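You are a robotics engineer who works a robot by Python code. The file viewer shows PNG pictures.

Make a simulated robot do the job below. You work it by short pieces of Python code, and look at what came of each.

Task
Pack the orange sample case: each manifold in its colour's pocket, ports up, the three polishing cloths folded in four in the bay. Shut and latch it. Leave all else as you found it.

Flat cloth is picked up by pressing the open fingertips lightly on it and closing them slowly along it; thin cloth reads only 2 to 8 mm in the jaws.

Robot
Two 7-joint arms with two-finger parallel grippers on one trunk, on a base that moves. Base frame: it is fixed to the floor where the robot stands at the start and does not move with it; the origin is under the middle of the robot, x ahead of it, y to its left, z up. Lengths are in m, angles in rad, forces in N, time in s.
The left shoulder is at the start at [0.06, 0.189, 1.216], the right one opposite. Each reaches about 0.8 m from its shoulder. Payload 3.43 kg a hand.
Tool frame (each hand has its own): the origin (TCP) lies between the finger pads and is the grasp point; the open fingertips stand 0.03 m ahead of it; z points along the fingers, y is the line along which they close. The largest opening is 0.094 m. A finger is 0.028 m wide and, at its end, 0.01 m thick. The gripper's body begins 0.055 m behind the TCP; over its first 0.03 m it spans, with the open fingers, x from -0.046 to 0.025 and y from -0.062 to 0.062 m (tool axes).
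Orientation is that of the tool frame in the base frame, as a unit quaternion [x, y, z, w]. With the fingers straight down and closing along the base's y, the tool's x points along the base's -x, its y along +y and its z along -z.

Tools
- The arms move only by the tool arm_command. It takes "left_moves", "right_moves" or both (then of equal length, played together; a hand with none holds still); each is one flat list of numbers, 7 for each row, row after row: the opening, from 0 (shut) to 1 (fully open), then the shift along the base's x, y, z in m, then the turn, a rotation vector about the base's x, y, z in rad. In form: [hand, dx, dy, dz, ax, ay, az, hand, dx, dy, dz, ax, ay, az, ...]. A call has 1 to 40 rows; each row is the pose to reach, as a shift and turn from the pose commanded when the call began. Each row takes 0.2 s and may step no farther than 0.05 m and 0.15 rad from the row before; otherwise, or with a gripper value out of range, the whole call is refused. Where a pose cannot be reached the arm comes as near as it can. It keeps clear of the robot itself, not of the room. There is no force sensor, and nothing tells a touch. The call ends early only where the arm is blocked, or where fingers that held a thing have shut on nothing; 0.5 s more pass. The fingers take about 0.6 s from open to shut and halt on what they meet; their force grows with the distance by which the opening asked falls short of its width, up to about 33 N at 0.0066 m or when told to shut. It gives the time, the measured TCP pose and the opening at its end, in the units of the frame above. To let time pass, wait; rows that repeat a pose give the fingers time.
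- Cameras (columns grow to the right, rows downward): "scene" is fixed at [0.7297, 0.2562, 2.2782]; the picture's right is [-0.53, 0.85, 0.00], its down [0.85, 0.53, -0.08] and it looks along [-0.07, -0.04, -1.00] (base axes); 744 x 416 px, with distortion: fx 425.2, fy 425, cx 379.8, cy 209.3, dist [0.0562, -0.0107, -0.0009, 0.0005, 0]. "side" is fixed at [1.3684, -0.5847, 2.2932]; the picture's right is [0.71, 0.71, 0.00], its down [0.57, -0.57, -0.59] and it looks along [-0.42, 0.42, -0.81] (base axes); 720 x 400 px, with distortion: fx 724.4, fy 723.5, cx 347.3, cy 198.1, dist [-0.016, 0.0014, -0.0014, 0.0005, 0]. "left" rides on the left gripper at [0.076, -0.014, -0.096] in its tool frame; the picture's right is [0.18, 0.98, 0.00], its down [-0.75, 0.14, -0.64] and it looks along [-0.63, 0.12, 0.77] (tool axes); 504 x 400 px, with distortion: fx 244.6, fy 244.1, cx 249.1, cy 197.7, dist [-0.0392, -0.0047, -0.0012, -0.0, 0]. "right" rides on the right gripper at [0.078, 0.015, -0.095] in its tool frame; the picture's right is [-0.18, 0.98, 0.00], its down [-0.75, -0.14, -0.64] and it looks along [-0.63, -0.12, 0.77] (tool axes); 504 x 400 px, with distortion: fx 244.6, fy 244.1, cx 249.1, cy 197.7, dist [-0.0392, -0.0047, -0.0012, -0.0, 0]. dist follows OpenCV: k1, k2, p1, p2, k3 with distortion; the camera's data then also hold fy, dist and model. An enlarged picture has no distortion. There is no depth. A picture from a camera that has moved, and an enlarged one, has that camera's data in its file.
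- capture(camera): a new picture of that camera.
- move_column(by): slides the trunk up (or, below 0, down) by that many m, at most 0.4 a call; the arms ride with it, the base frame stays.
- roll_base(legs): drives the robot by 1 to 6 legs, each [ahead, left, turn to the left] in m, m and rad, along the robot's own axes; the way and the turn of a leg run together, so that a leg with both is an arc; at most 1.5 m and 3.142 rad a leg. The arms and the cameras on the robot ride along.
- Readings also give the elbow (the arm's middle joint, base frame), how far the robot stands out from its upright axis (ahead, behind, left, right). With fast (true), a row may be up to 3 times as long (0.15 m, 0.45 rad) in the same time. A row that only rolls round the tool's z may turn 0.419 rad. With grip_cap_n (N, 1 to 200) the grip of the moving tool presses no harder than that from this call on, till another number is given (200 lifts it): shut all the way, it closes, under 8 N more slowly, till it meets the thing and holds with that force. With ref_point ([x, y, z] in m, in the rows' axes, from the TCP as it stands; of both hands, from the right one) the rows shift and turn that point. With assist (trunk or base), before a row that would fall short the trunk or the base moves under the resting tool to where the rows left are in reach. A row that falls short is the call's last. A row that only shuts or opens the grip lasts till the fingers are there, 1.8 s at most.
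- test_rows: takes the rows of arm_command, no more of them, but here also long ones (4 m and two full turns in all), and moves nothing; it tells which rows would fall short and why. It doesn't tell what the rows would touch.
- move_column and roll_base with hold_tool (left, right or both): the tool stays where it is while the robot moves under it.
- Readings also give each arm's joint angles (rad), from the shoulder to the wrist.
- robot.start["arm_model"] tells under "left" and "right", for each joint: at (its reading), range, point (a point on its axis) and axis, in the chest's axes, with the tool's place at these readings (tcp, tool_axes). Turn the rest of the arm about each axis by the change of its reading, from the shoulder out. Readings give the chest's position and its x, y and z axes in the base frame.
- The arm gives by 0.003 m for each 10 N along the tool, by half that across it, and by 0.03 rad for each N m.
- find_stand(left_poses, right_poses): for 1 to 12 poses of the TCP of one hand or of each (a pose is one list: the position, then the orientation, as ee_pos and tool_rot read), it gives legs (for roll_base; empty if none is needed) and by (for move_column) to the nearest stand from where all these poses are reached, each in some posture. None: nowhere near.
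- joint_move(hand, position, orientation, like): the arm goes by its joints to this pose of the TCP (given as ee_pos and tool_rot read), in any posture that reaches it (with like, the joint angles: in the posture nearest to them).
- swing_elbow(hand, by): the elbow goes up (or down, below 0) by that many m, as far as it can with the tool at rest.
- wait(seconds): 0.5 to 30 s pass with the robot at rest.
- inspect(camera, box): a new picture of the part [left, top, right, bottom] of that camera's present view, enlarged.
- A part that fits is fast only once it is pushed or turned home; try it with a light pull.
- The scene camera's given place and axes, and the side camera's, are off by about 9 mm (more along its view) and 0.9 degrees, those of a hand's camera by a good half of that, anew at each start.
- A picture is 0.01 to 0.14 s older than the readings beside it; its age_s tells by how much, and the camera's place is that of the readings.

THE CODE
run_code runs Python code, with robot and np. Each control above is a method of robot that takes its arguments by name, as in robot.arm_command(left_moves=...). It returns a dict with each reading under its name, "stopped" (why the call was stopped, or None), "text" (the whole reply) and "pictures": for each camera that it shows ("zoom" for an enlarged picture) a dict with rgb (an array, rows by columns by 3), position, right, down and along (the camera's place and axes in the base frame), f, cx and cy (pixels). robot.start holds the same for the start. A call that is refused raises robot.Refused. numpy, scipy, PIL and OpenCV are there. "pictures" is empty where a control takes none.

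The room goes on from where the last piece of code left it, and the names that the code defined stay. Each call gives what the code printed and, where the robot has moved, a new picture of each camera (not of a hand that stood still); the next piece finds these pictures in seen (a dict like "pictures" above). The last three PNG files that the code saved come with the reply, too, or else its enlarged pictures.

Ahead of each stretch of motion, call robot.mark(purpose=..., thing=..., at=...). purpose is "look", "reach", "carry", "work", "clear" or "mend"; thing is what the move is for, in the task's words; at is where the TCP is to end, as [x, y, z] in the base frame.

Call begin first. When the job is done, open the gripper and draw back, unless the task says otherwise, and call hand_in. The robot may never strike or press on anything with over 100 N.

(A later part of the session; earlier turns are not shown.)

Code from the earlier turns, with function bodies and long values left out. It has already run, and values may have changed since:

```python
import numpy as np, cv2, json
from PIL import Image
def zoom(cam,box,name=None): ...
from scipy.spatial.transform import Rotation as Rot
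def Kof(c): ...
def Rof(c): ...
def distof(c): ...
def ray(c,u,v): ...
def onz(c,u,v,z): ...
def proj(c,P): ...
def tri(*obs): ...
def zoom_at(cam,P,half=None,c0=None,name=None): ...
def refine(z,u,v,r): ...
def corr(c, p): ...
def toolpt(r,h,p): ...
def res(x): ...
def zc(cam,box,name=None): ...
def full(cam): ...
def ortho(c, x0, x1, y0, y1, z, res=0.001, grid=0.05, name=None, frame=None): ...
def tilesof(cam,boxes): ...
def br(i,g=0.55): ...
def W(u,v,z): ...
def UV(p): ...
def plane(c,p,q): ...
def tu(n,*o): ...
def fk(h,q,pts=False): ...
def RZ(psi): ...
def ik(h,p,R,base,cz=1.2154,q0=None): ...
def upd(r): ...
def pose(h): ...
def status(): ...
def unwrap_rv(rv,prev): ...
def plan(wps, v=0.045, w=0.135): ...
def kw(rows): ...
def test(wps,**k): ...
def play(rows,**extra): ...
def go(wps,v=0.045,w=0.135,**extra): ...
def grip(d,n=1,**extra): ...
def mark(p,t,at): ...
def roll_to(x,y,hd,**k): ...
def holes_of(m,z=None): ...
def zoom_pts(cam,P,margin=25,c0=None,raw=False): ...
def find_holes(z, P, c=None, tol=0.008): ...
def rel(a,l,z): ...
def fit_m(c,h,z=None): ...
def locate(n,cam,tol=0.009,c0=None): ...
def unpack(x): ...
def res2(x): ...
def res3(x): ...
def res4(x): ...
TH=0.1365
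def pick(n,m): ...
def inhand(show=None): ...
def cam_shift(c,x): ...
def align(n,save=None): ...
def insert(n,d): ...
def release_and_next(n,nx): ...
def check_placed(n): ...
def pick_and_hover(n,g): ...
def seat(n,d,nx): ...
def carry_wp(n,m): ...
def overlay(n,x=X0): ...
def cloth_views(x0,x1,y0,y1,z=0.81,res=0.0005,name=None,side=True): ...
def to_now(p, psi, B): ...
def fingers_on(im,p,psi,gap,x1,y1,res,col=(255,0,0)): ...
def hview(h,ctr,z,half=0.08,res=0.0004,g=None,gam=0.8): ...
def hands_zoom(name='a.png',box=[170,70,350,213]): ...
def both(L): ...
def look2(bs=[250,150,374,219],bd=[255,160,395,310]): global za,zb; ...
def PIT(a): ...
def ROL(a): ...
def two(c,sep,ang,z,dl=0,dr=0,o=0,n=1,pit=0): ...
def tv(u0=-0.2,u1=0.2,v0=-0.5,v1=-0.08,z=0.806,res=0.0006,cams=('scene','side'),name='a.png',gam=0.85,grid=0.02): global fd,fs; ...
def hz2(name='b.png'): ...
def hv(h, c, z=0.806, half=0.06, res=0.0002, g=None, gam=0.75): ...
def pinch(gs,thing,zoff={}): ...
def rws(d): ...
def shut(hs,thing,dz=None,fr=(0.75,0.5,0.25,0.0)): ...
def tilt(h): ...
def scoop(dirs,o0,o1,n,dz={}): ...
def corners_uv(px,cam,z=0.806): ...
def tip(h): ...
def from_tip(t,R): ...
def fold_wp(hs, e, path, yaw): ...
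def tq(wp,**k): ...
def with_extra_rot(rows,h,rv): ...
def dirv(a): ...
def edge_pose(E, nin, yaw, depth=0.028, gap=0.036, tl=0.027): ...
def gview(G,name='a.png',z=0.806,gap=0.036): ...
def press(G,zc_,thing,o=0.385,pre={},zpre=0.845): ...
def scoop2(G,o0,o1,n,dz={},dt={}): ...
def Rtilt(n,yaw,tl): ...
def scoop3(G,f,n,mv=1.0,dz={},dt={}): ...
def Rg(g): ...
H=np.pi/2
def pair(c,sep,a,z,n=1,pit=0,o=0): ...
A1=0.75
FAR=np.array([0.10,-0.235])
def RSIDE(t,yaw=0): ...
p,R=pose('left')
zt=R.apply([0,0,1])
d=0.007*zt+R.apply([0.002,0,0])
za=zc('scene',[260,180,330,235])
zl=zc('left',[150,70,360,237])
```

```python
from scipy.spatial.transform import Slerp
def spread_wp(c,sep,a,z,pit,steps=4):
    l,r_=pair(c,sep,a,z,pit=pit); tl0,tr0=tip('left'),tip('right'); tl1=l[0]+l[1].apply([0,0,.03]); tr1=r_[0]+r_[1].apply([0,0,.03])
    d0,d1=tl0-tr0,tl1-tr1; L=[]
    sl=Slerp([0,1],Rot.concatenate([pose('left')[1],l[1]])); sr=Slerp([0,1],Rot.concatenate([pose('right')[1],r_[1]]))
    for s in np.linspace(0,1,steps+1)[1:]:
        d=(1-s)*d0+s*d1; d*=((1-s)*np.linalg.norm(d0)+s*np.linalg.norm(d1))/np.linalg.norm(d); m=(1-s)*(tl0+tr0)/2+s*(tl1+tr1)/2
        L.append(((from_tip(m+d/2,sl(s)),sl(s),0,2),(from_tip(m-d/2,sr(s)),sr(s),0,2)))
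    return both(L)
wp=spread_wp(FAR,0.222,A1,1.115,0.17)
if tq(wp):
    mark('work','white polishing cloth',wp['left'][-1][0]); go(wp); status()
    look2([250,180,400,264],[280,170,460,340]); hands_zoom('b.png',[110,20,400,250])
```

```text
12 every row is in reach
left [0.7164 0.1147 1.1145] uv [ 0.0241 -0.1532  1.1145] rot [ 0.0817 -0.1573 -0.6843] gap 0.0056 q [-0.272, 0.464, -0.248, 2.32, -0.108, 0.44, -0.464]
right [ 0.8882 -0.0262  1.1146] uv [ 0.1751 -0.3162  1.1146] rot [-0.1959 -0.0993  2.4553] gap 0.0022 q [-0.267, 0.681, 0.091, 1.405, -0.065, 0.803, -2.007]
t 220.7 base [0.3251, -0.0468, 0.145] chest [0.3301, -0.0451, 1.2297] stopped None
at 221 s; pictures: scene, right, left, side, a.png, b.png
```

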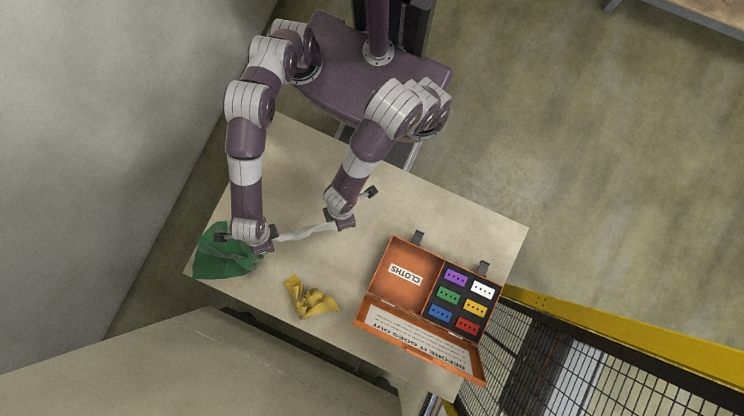

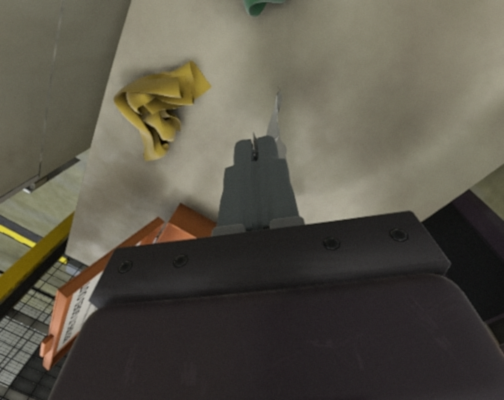

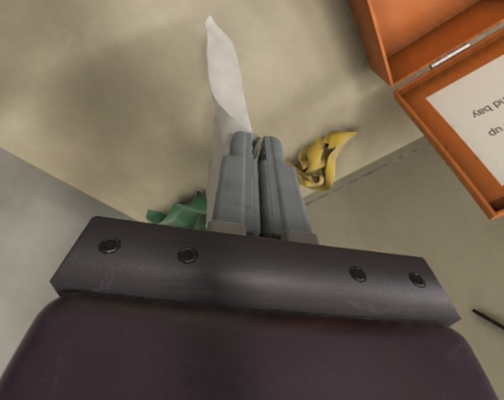

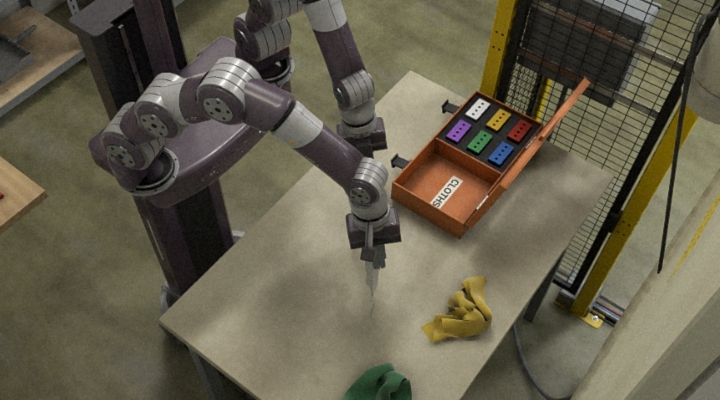

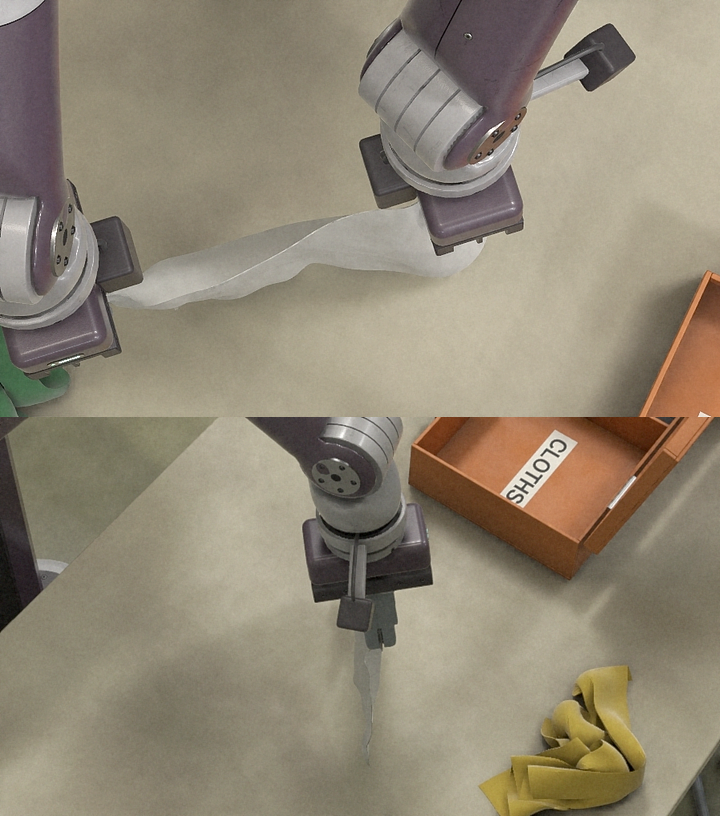

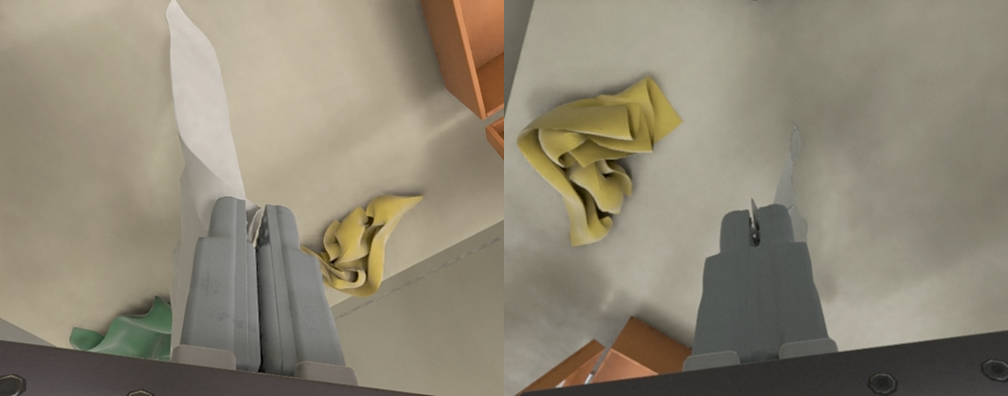

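```python
cl=full('left'); cr=full('right'); za=zc('scene',[250,180,400,264]); zb=zc('side',[280,170,460,340])
zr_=zc('right',[110,20,400,250]); zl=zc('left',[150,0,290,111])
BRc=tu('BR',(zb,369,767-417),(zr_,291,124))
for z in (0.82,0.83,0.84,0.85): print(z,UV(onz(cl,211,15,z)),proj(za,onz(cl,211,15,z)))
print(UV(tip('left')),UV(tip('right')))
zs=zc('scene',[305,205,365,245]); Image.fromarray(br(np.hstack([zs['rgb'][:396],zl['rgb'][:396]]),0.8)).save('a.png')
```

```text
BR [ 0.1818 -0.3228  0.8539] [0.0015, 0.0015]
0.82 [-0.003  -0.1581  0.82  ] [[503.6152 172.9994]]
0.83 [-0.0044 -0.1569  0.83  ] [[505.1198 170.8423]]
0.84 [-0.0058 -0.1556  0.84  ] [[506.6448 168.6559]]
0.85 [-0.0072 -0.1544  0.85  ] [[508.1908 166.4395]]
[ 0.0293 -0.1532  1.085 ] [ 0.1801 -0.3162  1.085 ]
at 223 s; pictures: a.png
```

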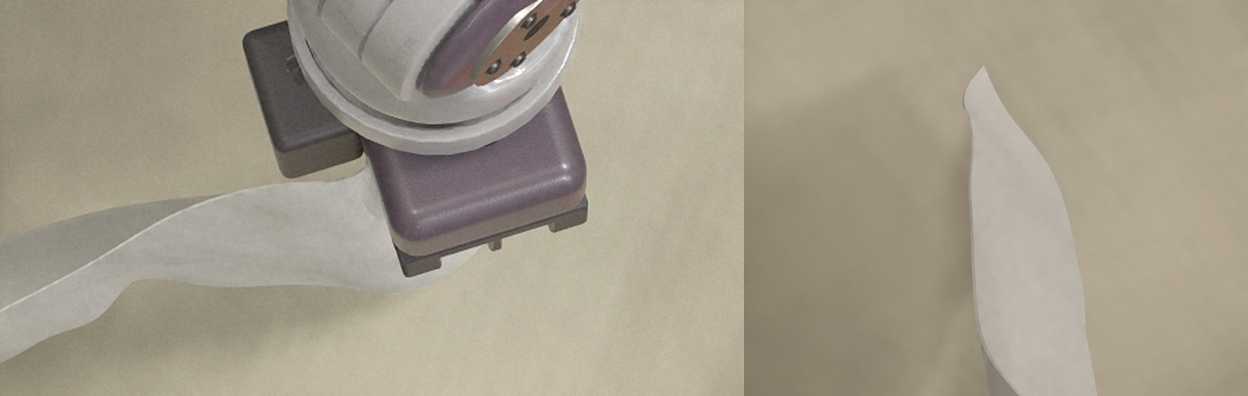

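```python
def tips_wp(t0,e,path,yaw):
    # path rows: (s along e, z left, z right, pitch, rows); t0: start tips
    out={}
    for i,h in enumerate(('left','right')):
        L=[]
        for s,zl_,zr2,pit,n in path:
            R=PIT(pit)*RZ(yaw[h]); t=t0[h]+s*e; t[2]=(zl_,zr2)[i]; L.append((from_tip(t,R),R,0,n))
        out[h]=L
    return out
e1=dirv(A1); YW={'left':TH+A1-H,'right':TH+A1+H}; T0={h:tip(h) for h in YW}; ee=dirv(A1+H); T0['left']=T0['left']+0.003*ee; T0['right']=T0['right']-0.003*ee
wp=tips_wp(T0,e1,[(0.028,1.072,1.052,0.17,2),(0.02,1.052,1.030,0.15,2),(-0.02,1.042,1.020,0.1,3),(-0.07,1.005,0.983,0.05,3),(-0.15,0.935,0.915,0.0,4)],YW)
if tq(wp):
    mark('work','white polishing cloth',wp['left'][-1][0]); go(wp); status()
    tv(-0.14,0.26,-0.48,-0.08,res=0.0006); hands_zoom('b.png',[0,0,504,400])
```

```text
14 every row is in reach
left [0.6247 0.0009 0.9652] uv [-0.0823 -0.2535  0.9652] rot [-0.002  -0.002  -0.6852] gap 0.0054 q [-0.661, 0.756, 0.0, 2.297, 0.014, 0.084, -0.185]
right [ 0.8016 -0.1437  0.9454] uv [ 0.0733 -0.4208  0.9454] rot [ 0.0052 -0.0078  2.4538] gap 0.0022 q [-0.056, 0.812, 0.201, 1.782, 0.019, 0.344, -2.269]
t 227.2 base [0.3251, -0.0468, 0.145] chest [0.3302, -0.0457, 1.2297] stopped None
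at 229 s; pictures: scene, right, left, side, a.png, b.png
```

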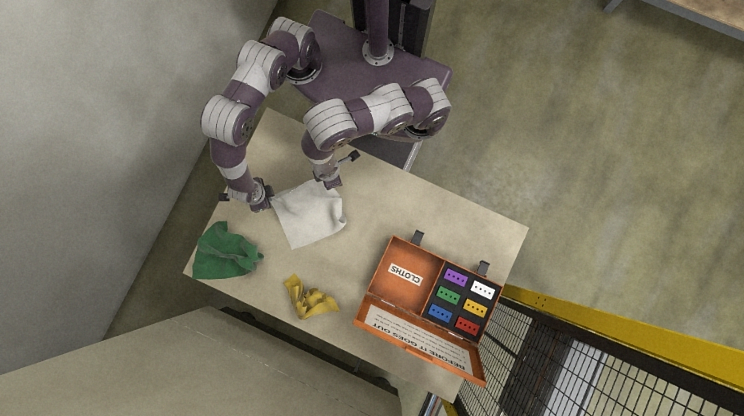

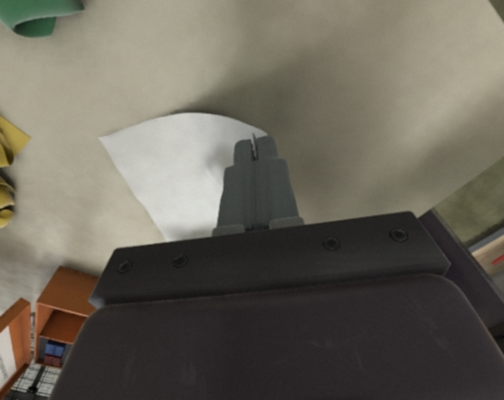

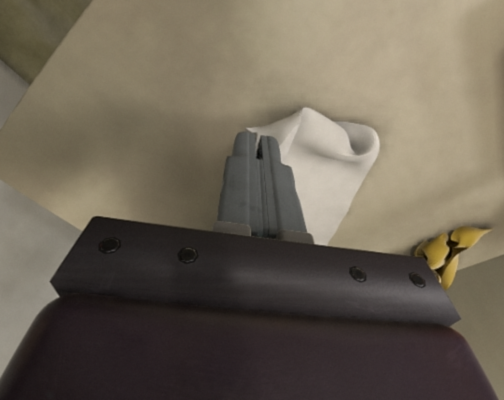

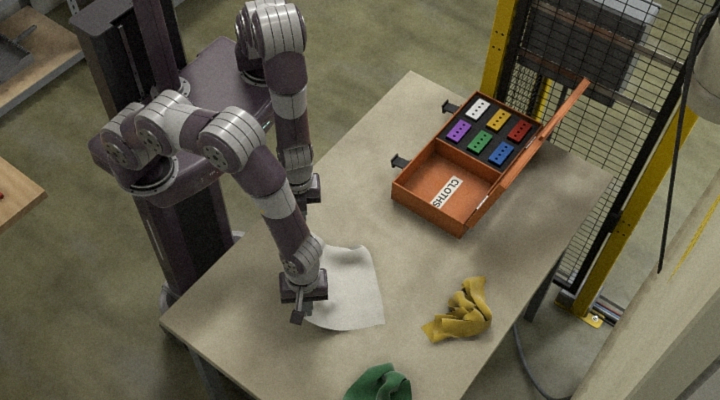

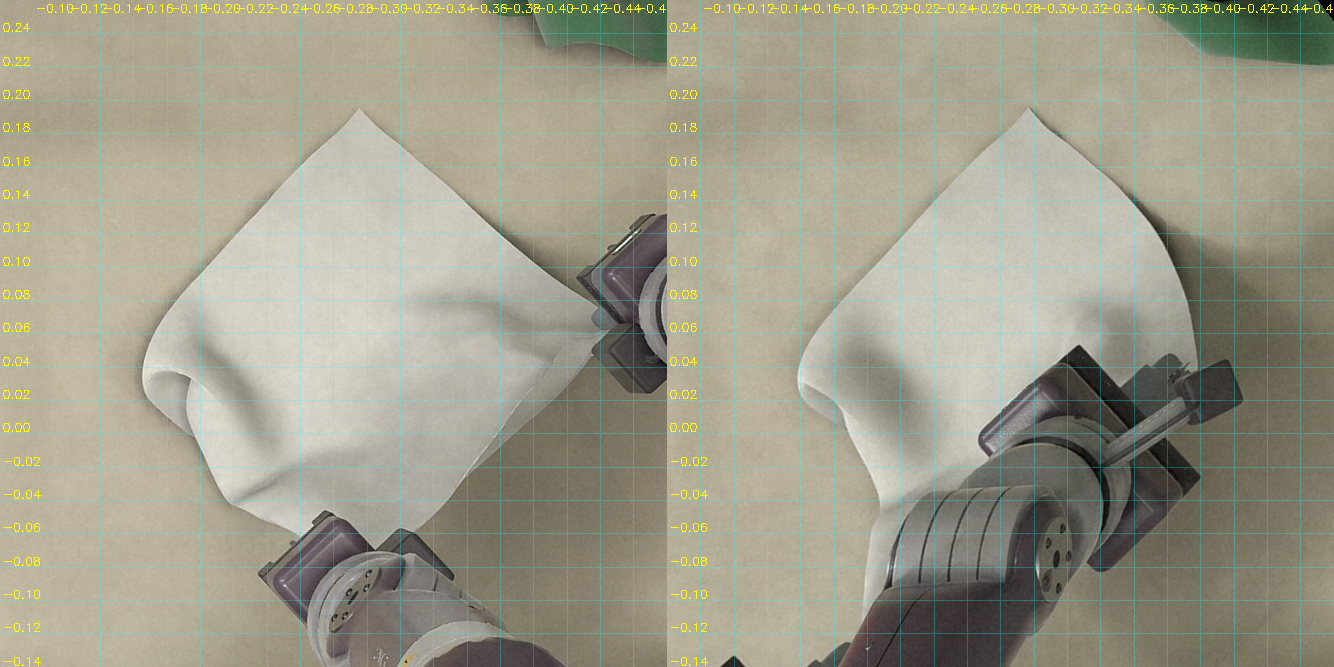

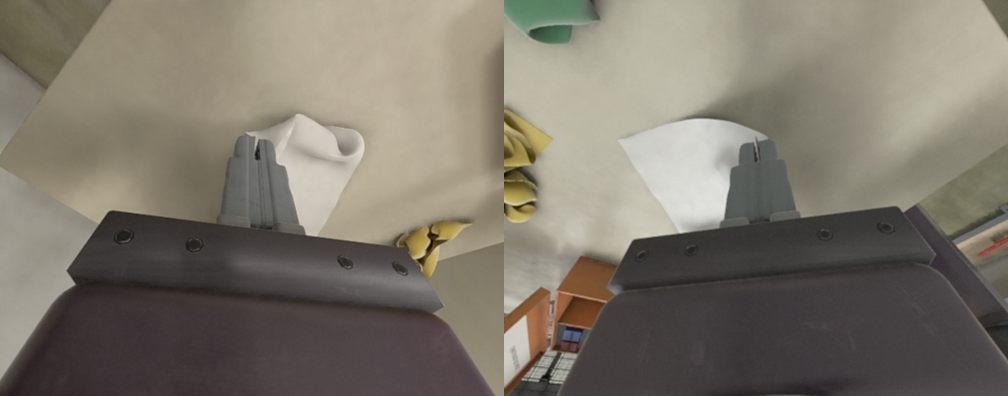

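```python
YW2={'left':YW['left']-0.4,'right':YW['right']}; T0['left']=T0['left']+0.003*ee; T0['right']=T0['right']-0.003*ee
wp=tips_wp(T0,e1,[(-0.08,1.02,1.0,0.05,2),(-0.04,1.085,1.065,0.12,3)],YW2)
if tq(wp):
    mark('mend','white polishing cloth',wp['left'][-1][0]); go(wp); upd(robot.wait(seconds=1.5)); status()
    look2([250,170,400,254],[280,170,460,340]); hands_zoom('b.png',[60,0,440,302])
```

```text
8 every row is in reach
left [0.6881 0.0879 1.1146] uv [-0.0076 -0.1759  1.1146] rot [ 0.08   -0.0926 -1.0857] gap 0.0019 q [-0.363, 0.386, -0.157, 2.318, -0.093, 0.487, -0.792]
right [ 0.8684 -0.0608  1.0951] uv [ 0.1508 -0.3478  1.0951] rot [-0.1382 -0.0704  2.4514] gap 0.0022 q [-0.211, 0.686, 0.014, 1.588, -0.042, 0.737, -2.068]
t 232.8 base [0.3251, -0.0468, 0.145] chest [0.3302, -0.0451, 1.2299] stopped None
at 233 s; pictures: scene, right, left, side, a.png, b.png
```

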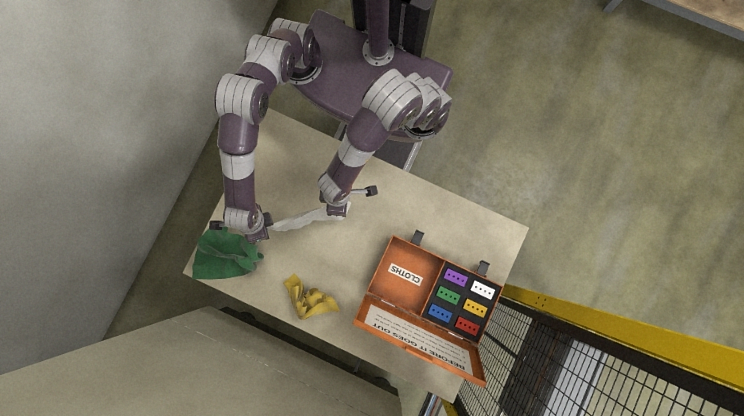

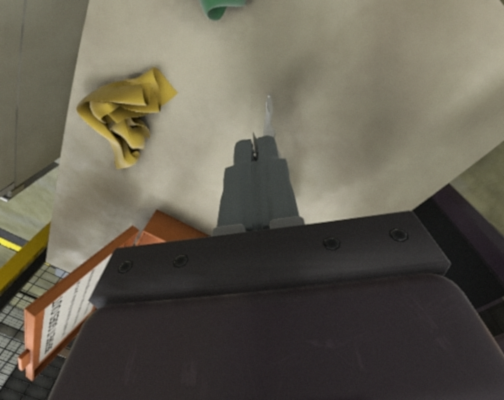

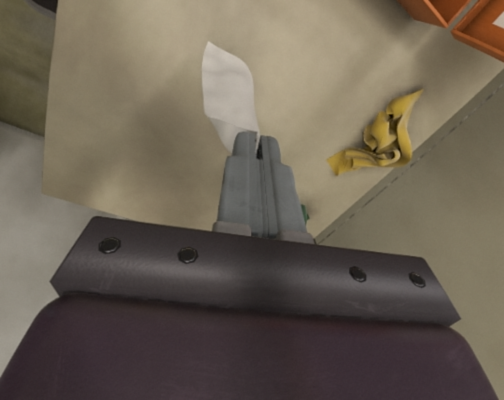

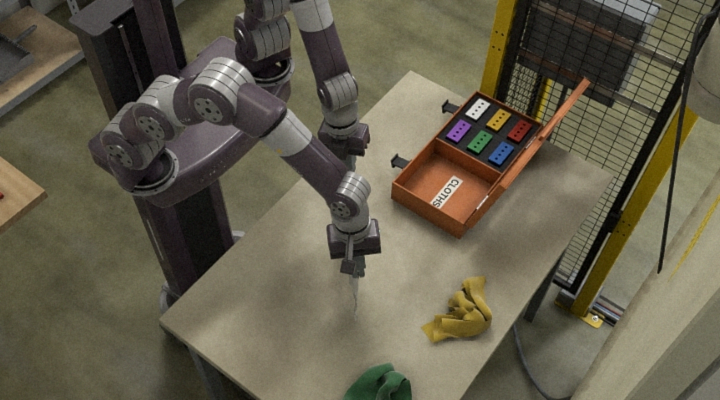

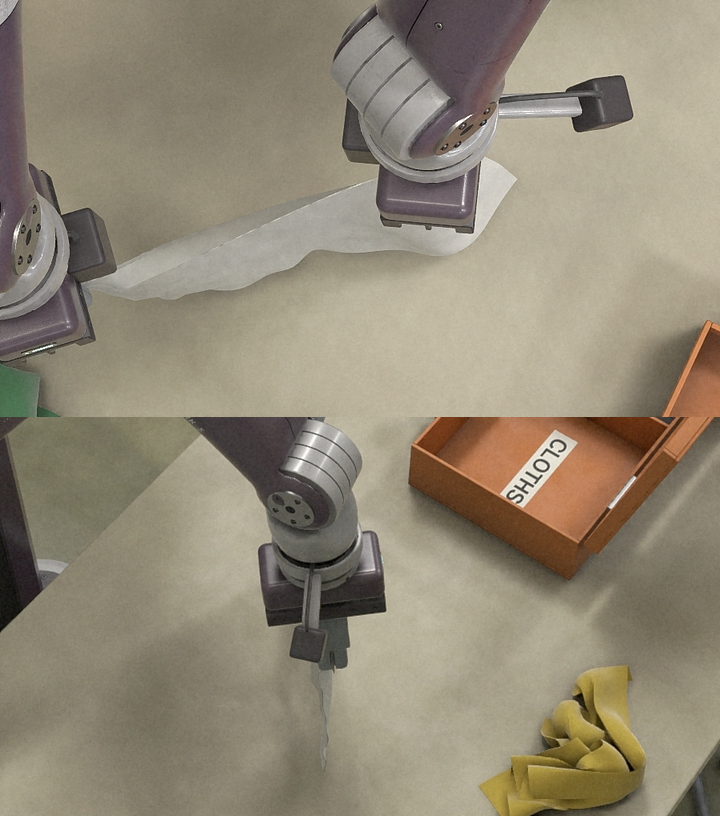

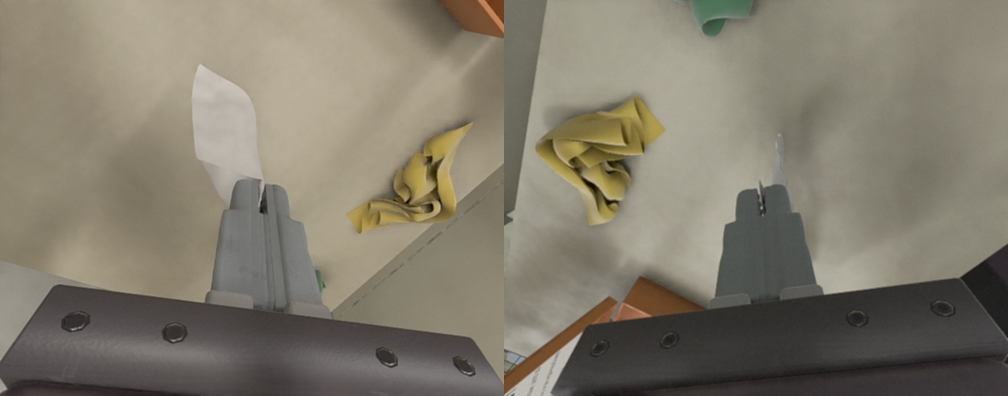

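```python
za=zc('scene',[250,170,400,254]); zb=zc('side',[280,170,460,340]); zl=zc('left',[60,0,440,302]); zr_=zc('right',[60,0,440,302])
BL=tu('BL',(za,516,178),(zl,200,64)); tu('bend',(za,455,255),(zl,255,110)); BR=tu('BR',(zb,324,773-417),(zr_,779-504,133))
print(UV(tip('left')),UV(tip('right')))
Image.fromarray(br(np.hstack([za['rgb'][:396],zl['rgb'][:396]]),0.8)).save('a.png')
```

```text
BL [-0.0362 -0.1662  0.8546] [0.0067, 0.0067]
bend [ 0.0314 -0.1782  0.8544] [0.003, 0.003]
BR [ 0.1475 -0.3407  0.8301] [0.0056, 0.0056]
[-0.0041 -0.1758  1.0848] [ 0.1543 -0.3478  1.0653]
at 233 s; pictures: a.png
```

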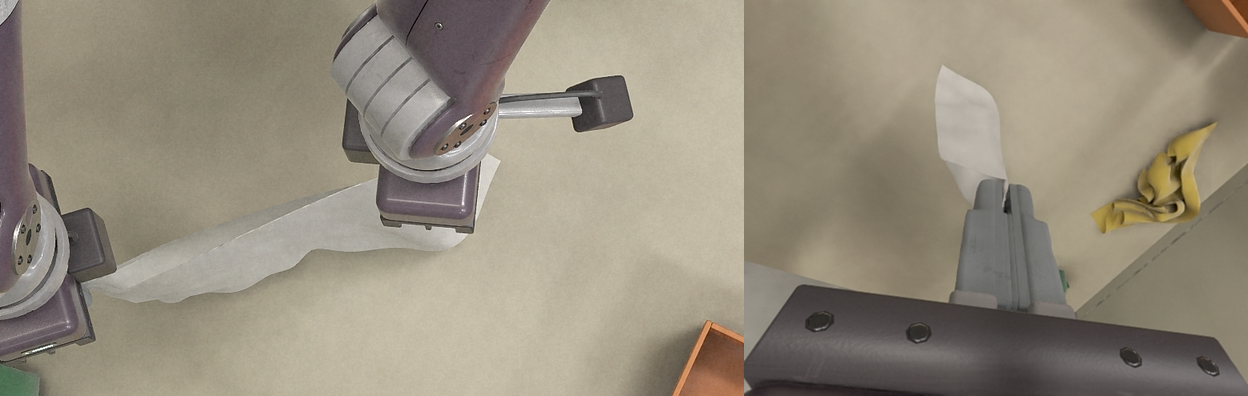

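```python
def RLEAN(lean,pit,yaw): return PIT(pit)*Rot.from_rotvec(-lean*e1)*RZ(yaw)
Rn=RLEAN(0.5,0.12,YW['left']-0.05); print(Rn.apply([0,0,1])@ee)
wp={'left':[(from_tip(tip('left')-0.005*ee,Rn),Rn,0,6)]}
if tq(wp):
    mark('work','white polishing cloth',wp['left'][-1][0]); go(wp); upd(robot.wait(seconds=1.0)); status()
    look2([250,170,400,254],[280,170,460,340]); hands_zoom('b.png',[0,0,504,400])
```

```text
-0.5494347767108297
6 every row is in reach
left [0.6814 0.0942 1.11  ] uv [-0.0134 -0.1688  1.11  ] rot [-0.1018 -0.5985 -0.7378] gap 0.0019 q [-0.131, -0.202, 0.693, 2.201, 1.789, 0.311, -2.494]
right [ 0.8684 -0.0599  1.0947] uv [ 0.1509 -0.3469  1.0947] rot [-0.1356 -0.0704  2.4515] gap 0.0022 q [-0.211, 0.689, 0.014, 1.585, -0.04, 0.738, -2.068]
t 236.0 base [0.3251, -0.0468, 0.145] chest [0.3296, -0.0447, 1.2298] stopped None
at 236 s; pictures: scene, left, side, a.png, b.png
```

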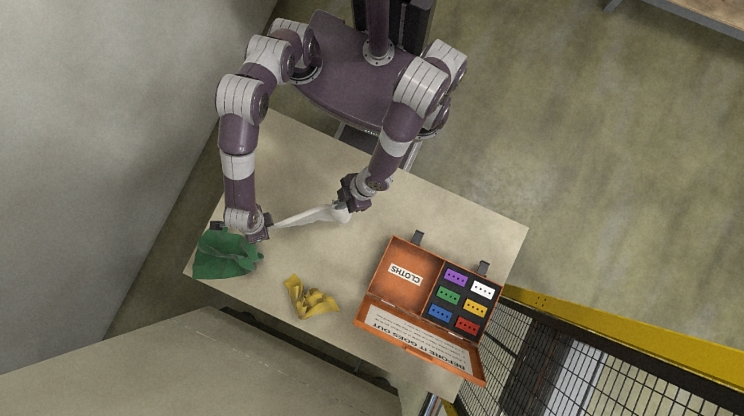

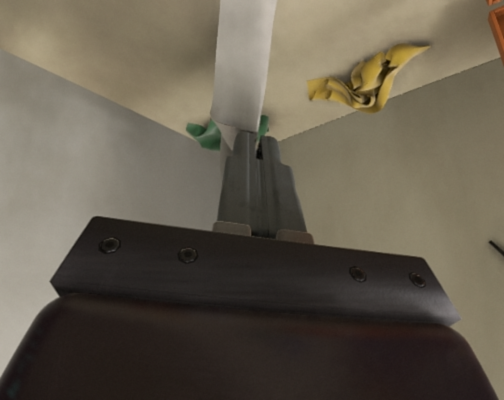

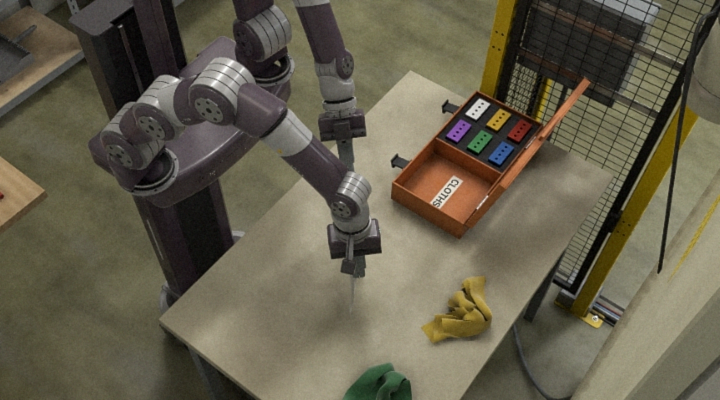

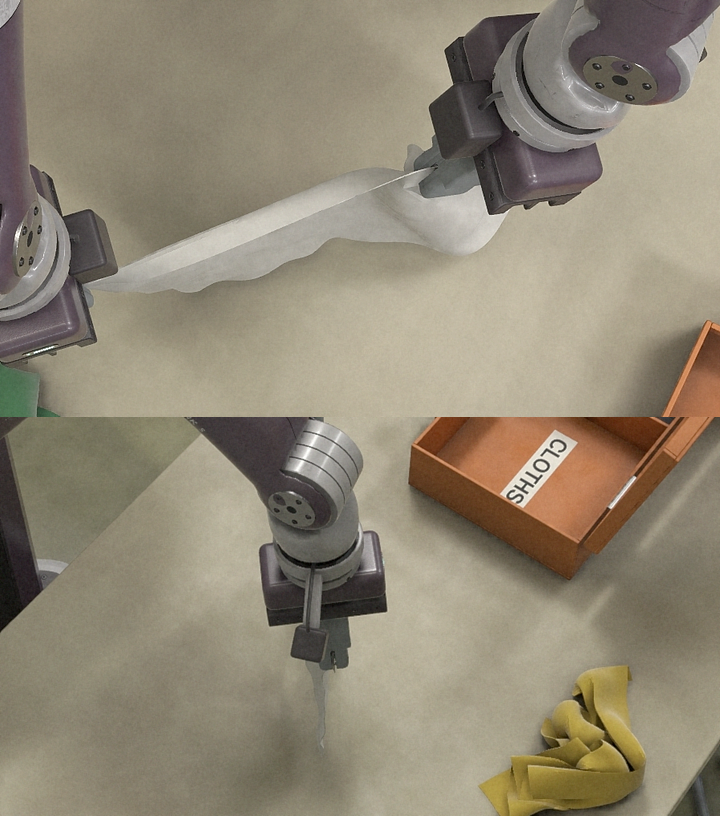

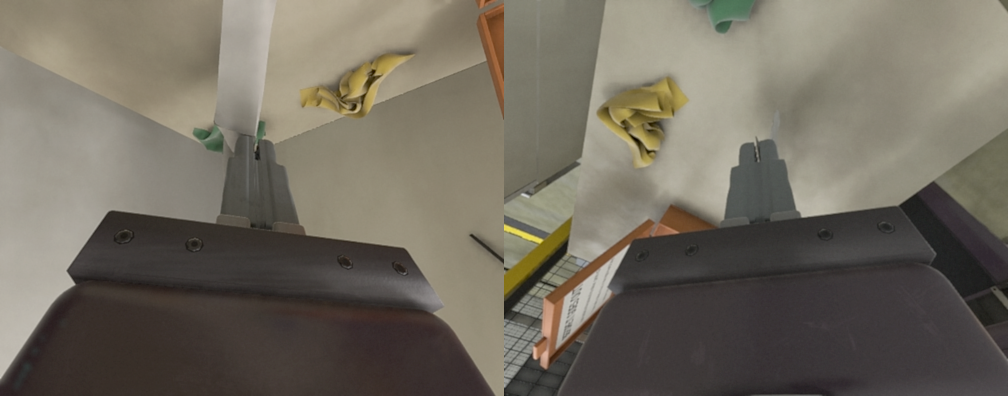

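```python
Rn=RLEAN(-0.35,0.12,YW['left'])
wp={'left':[(from_tip(tip('left')-0.001*ee,Rn),Rn,0,7)]}
if tq(wp):
    mark('work','white polishing cloth',wp['left'][-1][0]); go(wp); upd(robot.wait(seconds=1.0)); status()
    look2([250,170,400,254],[280,170,460,340]); hands_zoom('b.png',[0,0,504,400])
```

```text
7 every row is in reach
left [0.7009 0.0776 1.114 ] uv [ 0.0037 -0.1879  1.114 ] rot [ 0.1737  0.2268 -0.662 ] gap 0.0019 q [-0.461, 0.639, -0.267, 2.051, -0.215, 0.949, -0.206]
right [ 0.869  -0.0604  1.0946] uv [ 0.1514 -0.3475  1.0946] rot [-0.1382 -0.0678  2.4514] gap 0.0022 q [-0.211, 0.688, 0.016, 1.587, -0.042, 0.737, -2.068]
t 240.1 base [0.3251, -0.0468, 0.145] chest [0.3307, -0.0453, 1.2298] stopped None
at 240 s; pictures: scene, left, side, a.png, b.png
```

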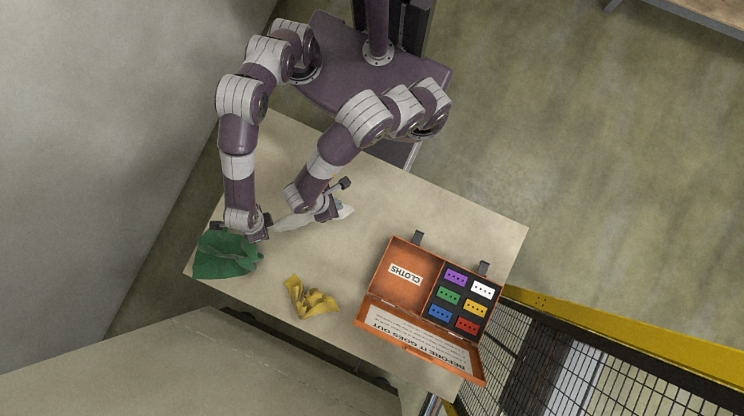

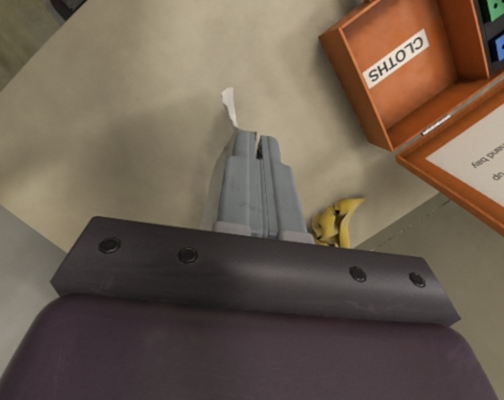

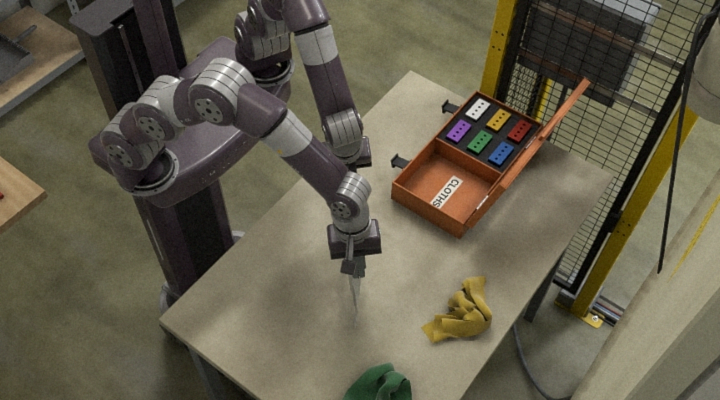

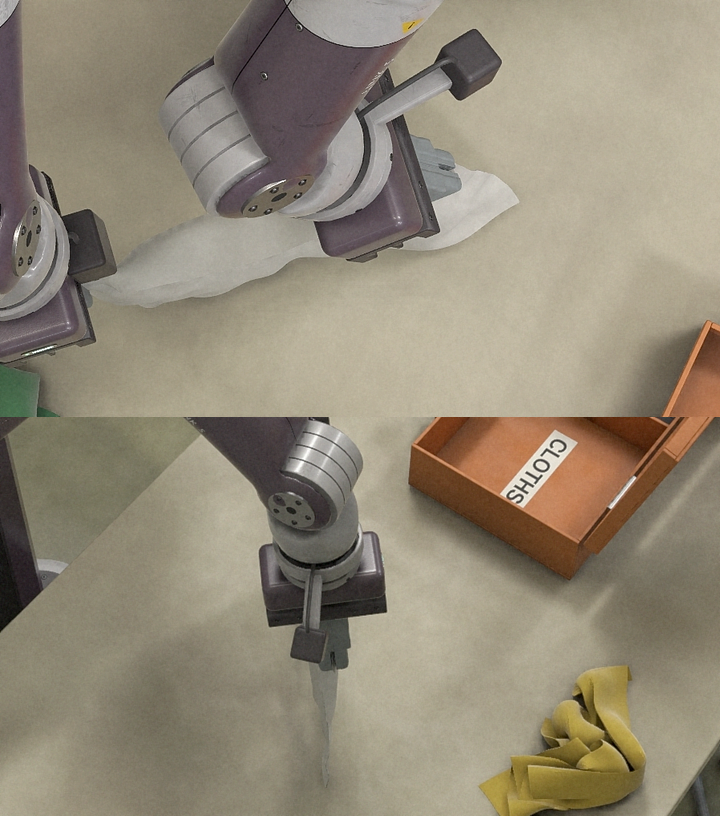

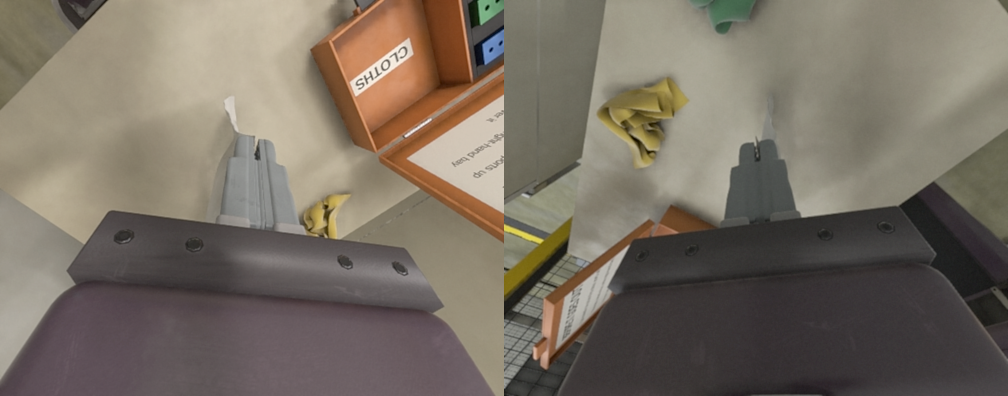

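```python
za=zc('scene',[250,170,400,254]); zb=zc('side',[280,170,460,340]); cl=full('left'); cr=full('right')
BL=tu('BL',(za,519,203),(cl,231,87)); BR=tu('BR',(zb,327,788-417),(cr,267,84))
T0={h:tip(h) for h in YW}; print(UV(T0['left']),UV(T0['right']))
def tips_wp2(t0,e,path,yaw,lean):
    out={}
    for i,h in enumerate(('left','right')):
        L=[]
        for s,zl_,zr2,pit,n in path:
            R=PIT(pit)*Rot.from_rotvec(-lean[h]*e)*RZ(yaw[h]); t=t0[h]+s*e; t[2]=(zl_,zr2)[i]; L.append((from_tip(t,R),R,0,n))
        out[h]=L
    return out
LEAN={'left':-0.33,'right':0.0}
wp=tips_wp2(T0,e1,[(0.09,1.08,1.068,0.27,2),(0.05,1.045,1.028,0.22,1),(-0.01,1.03,1.013,0.16,2),(-0.06,0.995,0.98,0.1,2),(-0.125,0.935,0.92,0.05,3)],YW,LEAN)
tq(wp); print(np.round(plan(wp)['left'],3))
```

```text
BL [-0.021  -0.1544  0.8132] [0.0008, 0.0008]
BR [ 0.159  -0.3514  0.8297] [0.0054, 0.0054]
[ 0.0001 -0.1804  1.0852] [ 0.155  -0.3476  1.0648]
12 every row is in reach
[[ 0.     0.029  0.039 -0.001  0.006 -0.088 -0.003]
 [ 0.     0.046  0.062 -0.002  0.008 -0.144 -0.004]
 [ 0.     0.052  0.069 -0.005  0.009 -0.163 -0.005]
 [ 0.     0.044  0.059 -0.021  0.007 -0.145 -0.005]
 [ 0.     0.028  0.039 -0.04   0.002 -0.114 -0.005]
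 [ 0.     0.011  0.016 -0.047 -0.002 -0.085 -0.005]
 [ 0.    -0.008 -0.008 -0.055 -0.006 -0.055 -0.004]
 [ 0.    -0.023 -0.028 -0.07  -0.01  -0.023 -0.004]
 [ 0.    -0.038 -0.046 -0.09  -0.014  0.005 -0.004]
 [ 0.    -0.052 -0.064 -0.109 -0.017  0.025 -0.004]
 [ 0.    -0.065 -0.081 -0.129 -0.019  0.043 -0.004]
 [ 0.    -0.077 -0.096 -0.15  -0.021  0.054 -0.004]]
at 240 s; pictures: scene, side, 627_zoom.png, 628_zoom.png
```

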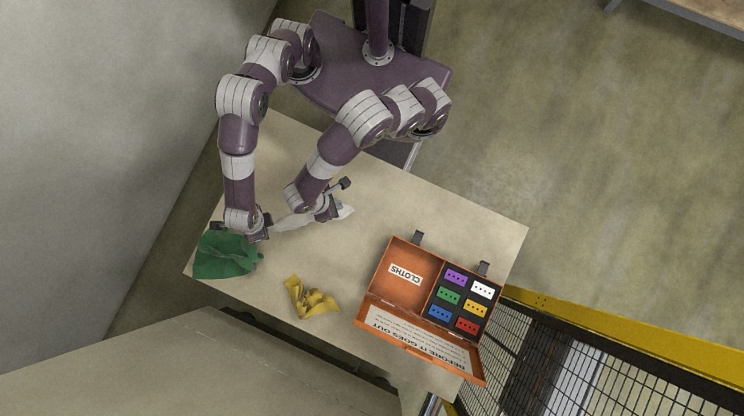

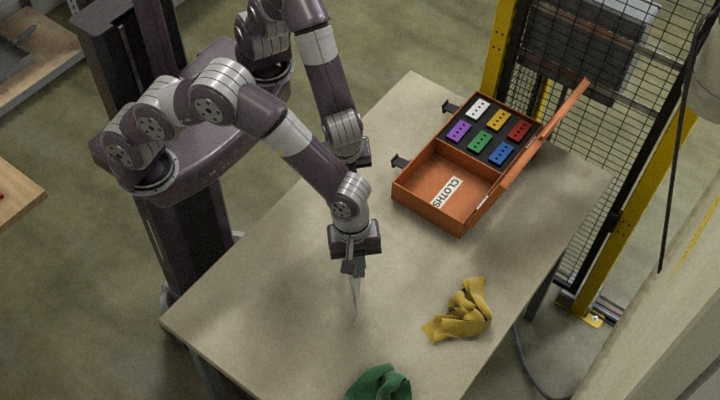

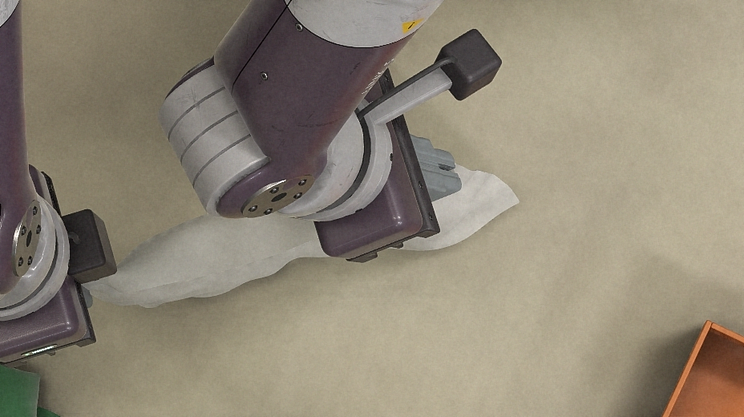

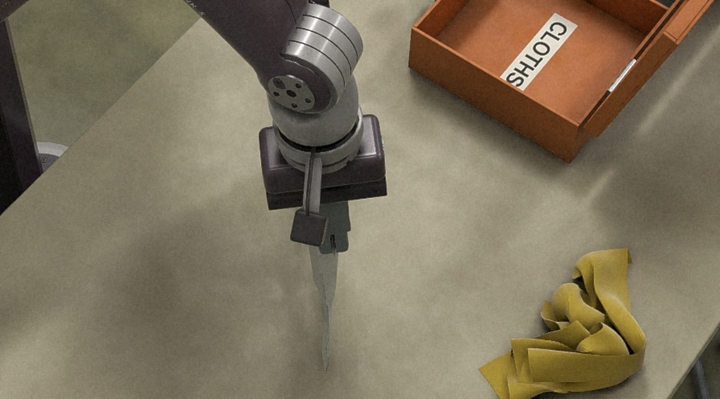

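```python
wp=tips_wp2(T0,e1,[(0.08,1.095,1.068,0.29,2),(0.045,1.06,1.03,0.24,1),(-0.01,1.045,1.015,0.18,2),(-0.06,1.01,0.98,0.12,2),(-0.125,0.948,0.918,0.05,3)],YW,LEAN)
if tq(wp):
    mark('work','white polishing cloth',wp['left'][-1][0]); go(wp); status()
    tv(-0.14,0.26,-0.48,-0.08,res=0.0006); hands_zoom('b.png',[0,0,504,400])
```

```text
12 every row is in reach
left [ 0.6233 -0.0193  0.9767] uv [-0.0864 -0.2733  0.9767] rot [ 0.1432  0.2762 -0.667 ] gap 0.0019 q [-0.759, 0.862, -0.075, 2.053, -0.106, 0.604, 0.037]
right [ 0.7923 -0.1569  0.9477] uv [ 0.0623 -0.4326  0.9477] rot [-0.0601 -0.0287  2.4595] gap 0.0022 q [-0.031, 0.735, 0.278, 1.836, -0.01, 0.241, -2.272]
t 243.8 base [0.3251, -0.0468, 0.145] chest [0.3302, -0.046, 1.2298] stopped None
at 244 s; pictures: scene, right, left, side, a.png, b.png
```

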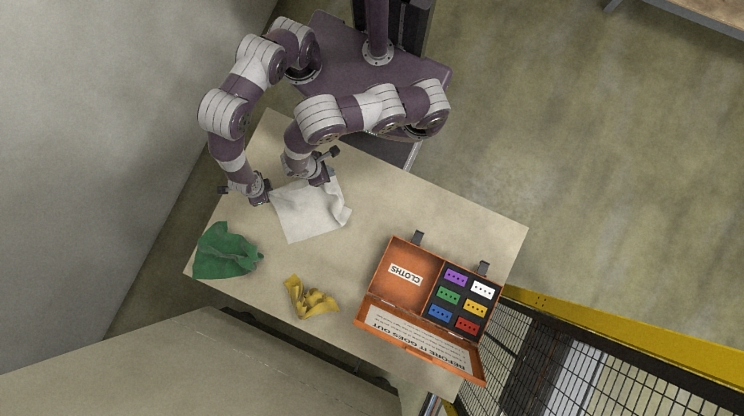

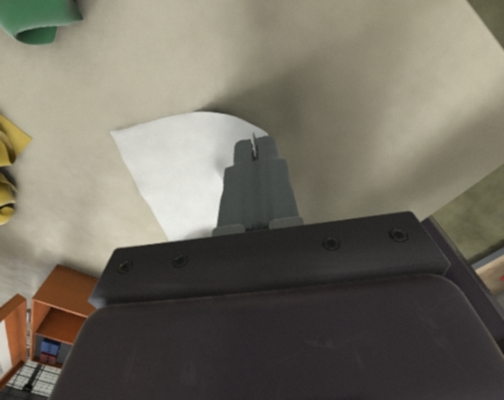

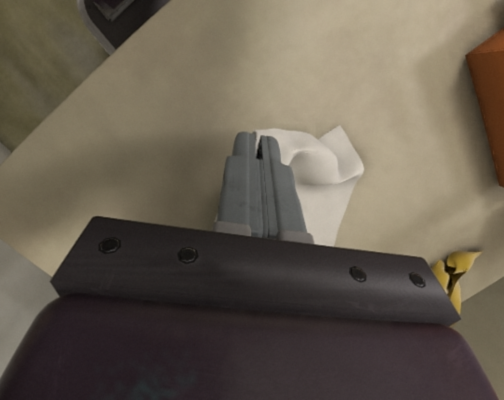

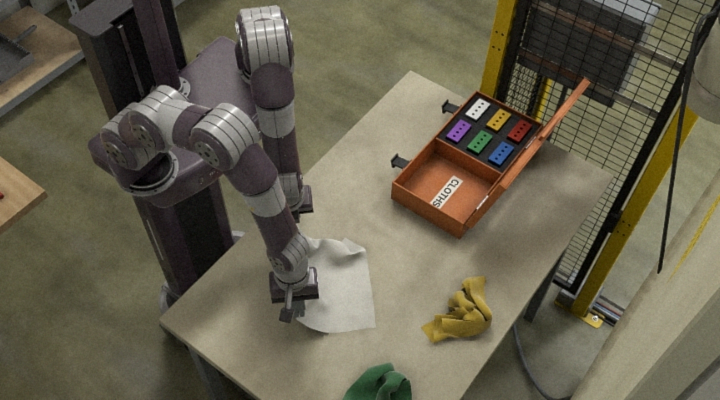

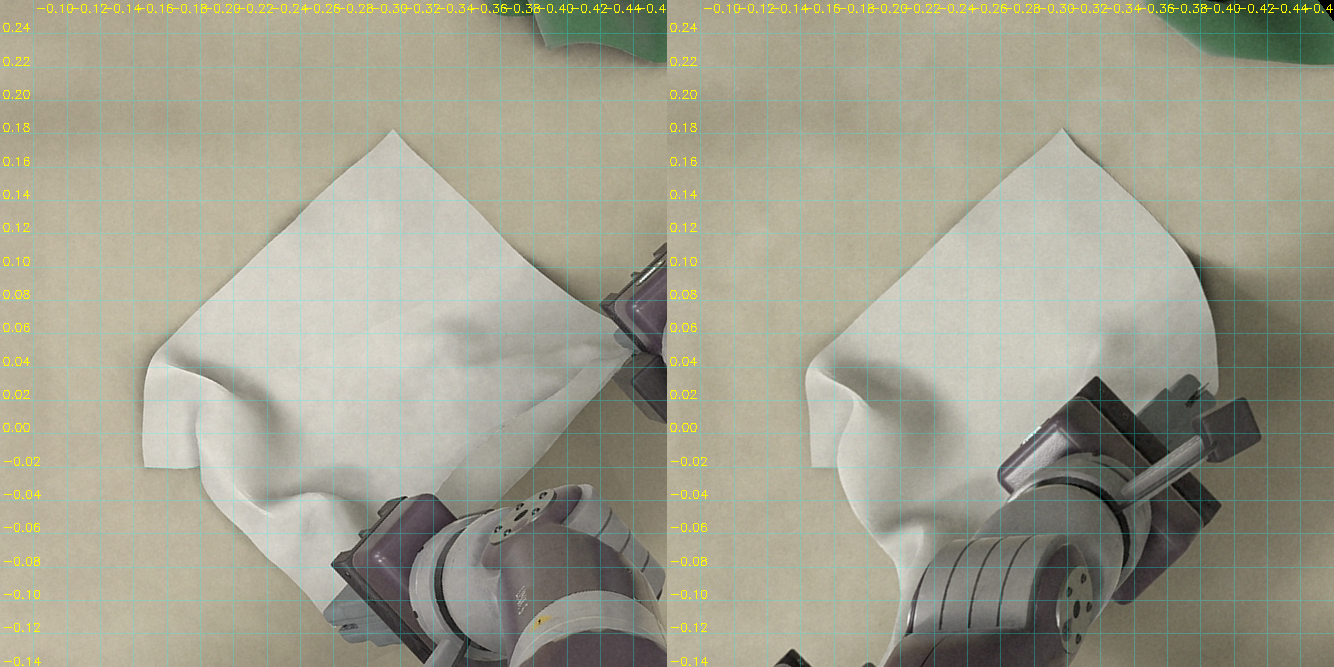

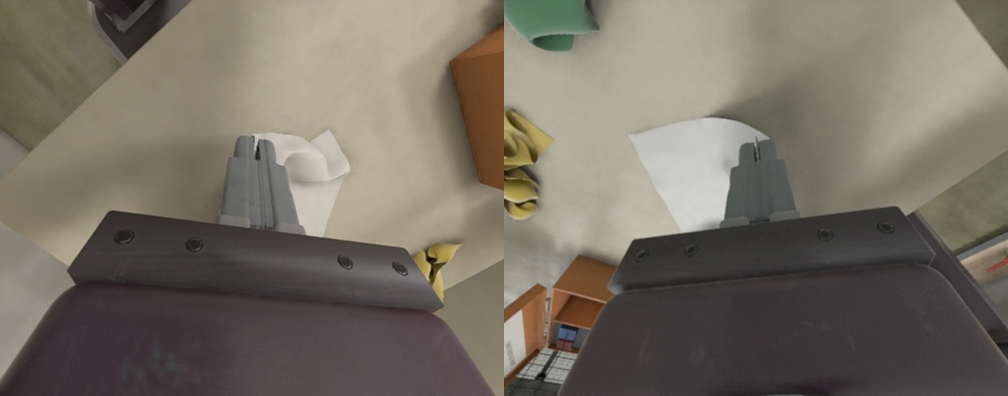

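```python
import time
status()
```

```text
left [ 0.6233 -0.0193  0.9767] uv [-0.0864 -0.2733  0.9767] rot [ 0.1432  0.2762 -0.667 ] gap 0.0019 q [-0.759, 0.862, -0.075, 2.053, -0.106, 0.604, 0.037]
right [ 0.7923 -0.1569  0.9477] uv [ 0.0623 -0.4326  0.9477] rot [-0.0601 -0.0287  2.4595] gap 0.0022 q [-0.031, 0.735, 0.278, 1.836, -0.01, 0.241, -2.272]
t 243.8 base [0.3251, -0.0468, 0.145] chest [0.3302, -0.046, 1.2298] stopped None
at 244 s; pictures: none, as the robot has not moved
```

```python
tv(-0.2,0.3,-0.55,-0.02)
look2()
```

```text
at 244 s; pictures: a.png
```

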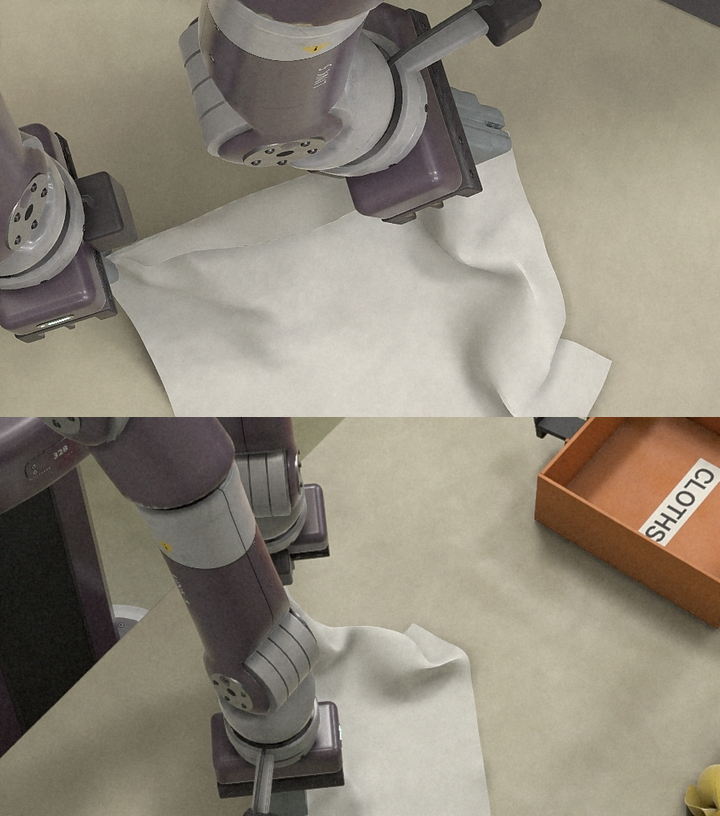

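```python
look2([230,140,400,260],[240,170,420,330])
import shutil; shutil.copy('a.png','b.png')
tv(-0.2,0.3,-0.55,-0.02,res=0.0008)
zl=full('left'); zr_=full('right'); Image.fromarray(br(np.hstack([zl['rgb'],zr_['rgb']]),0.8)).save('c.png')
```

```text
at 244 s; pictures: b.png, a.png, c.png
```

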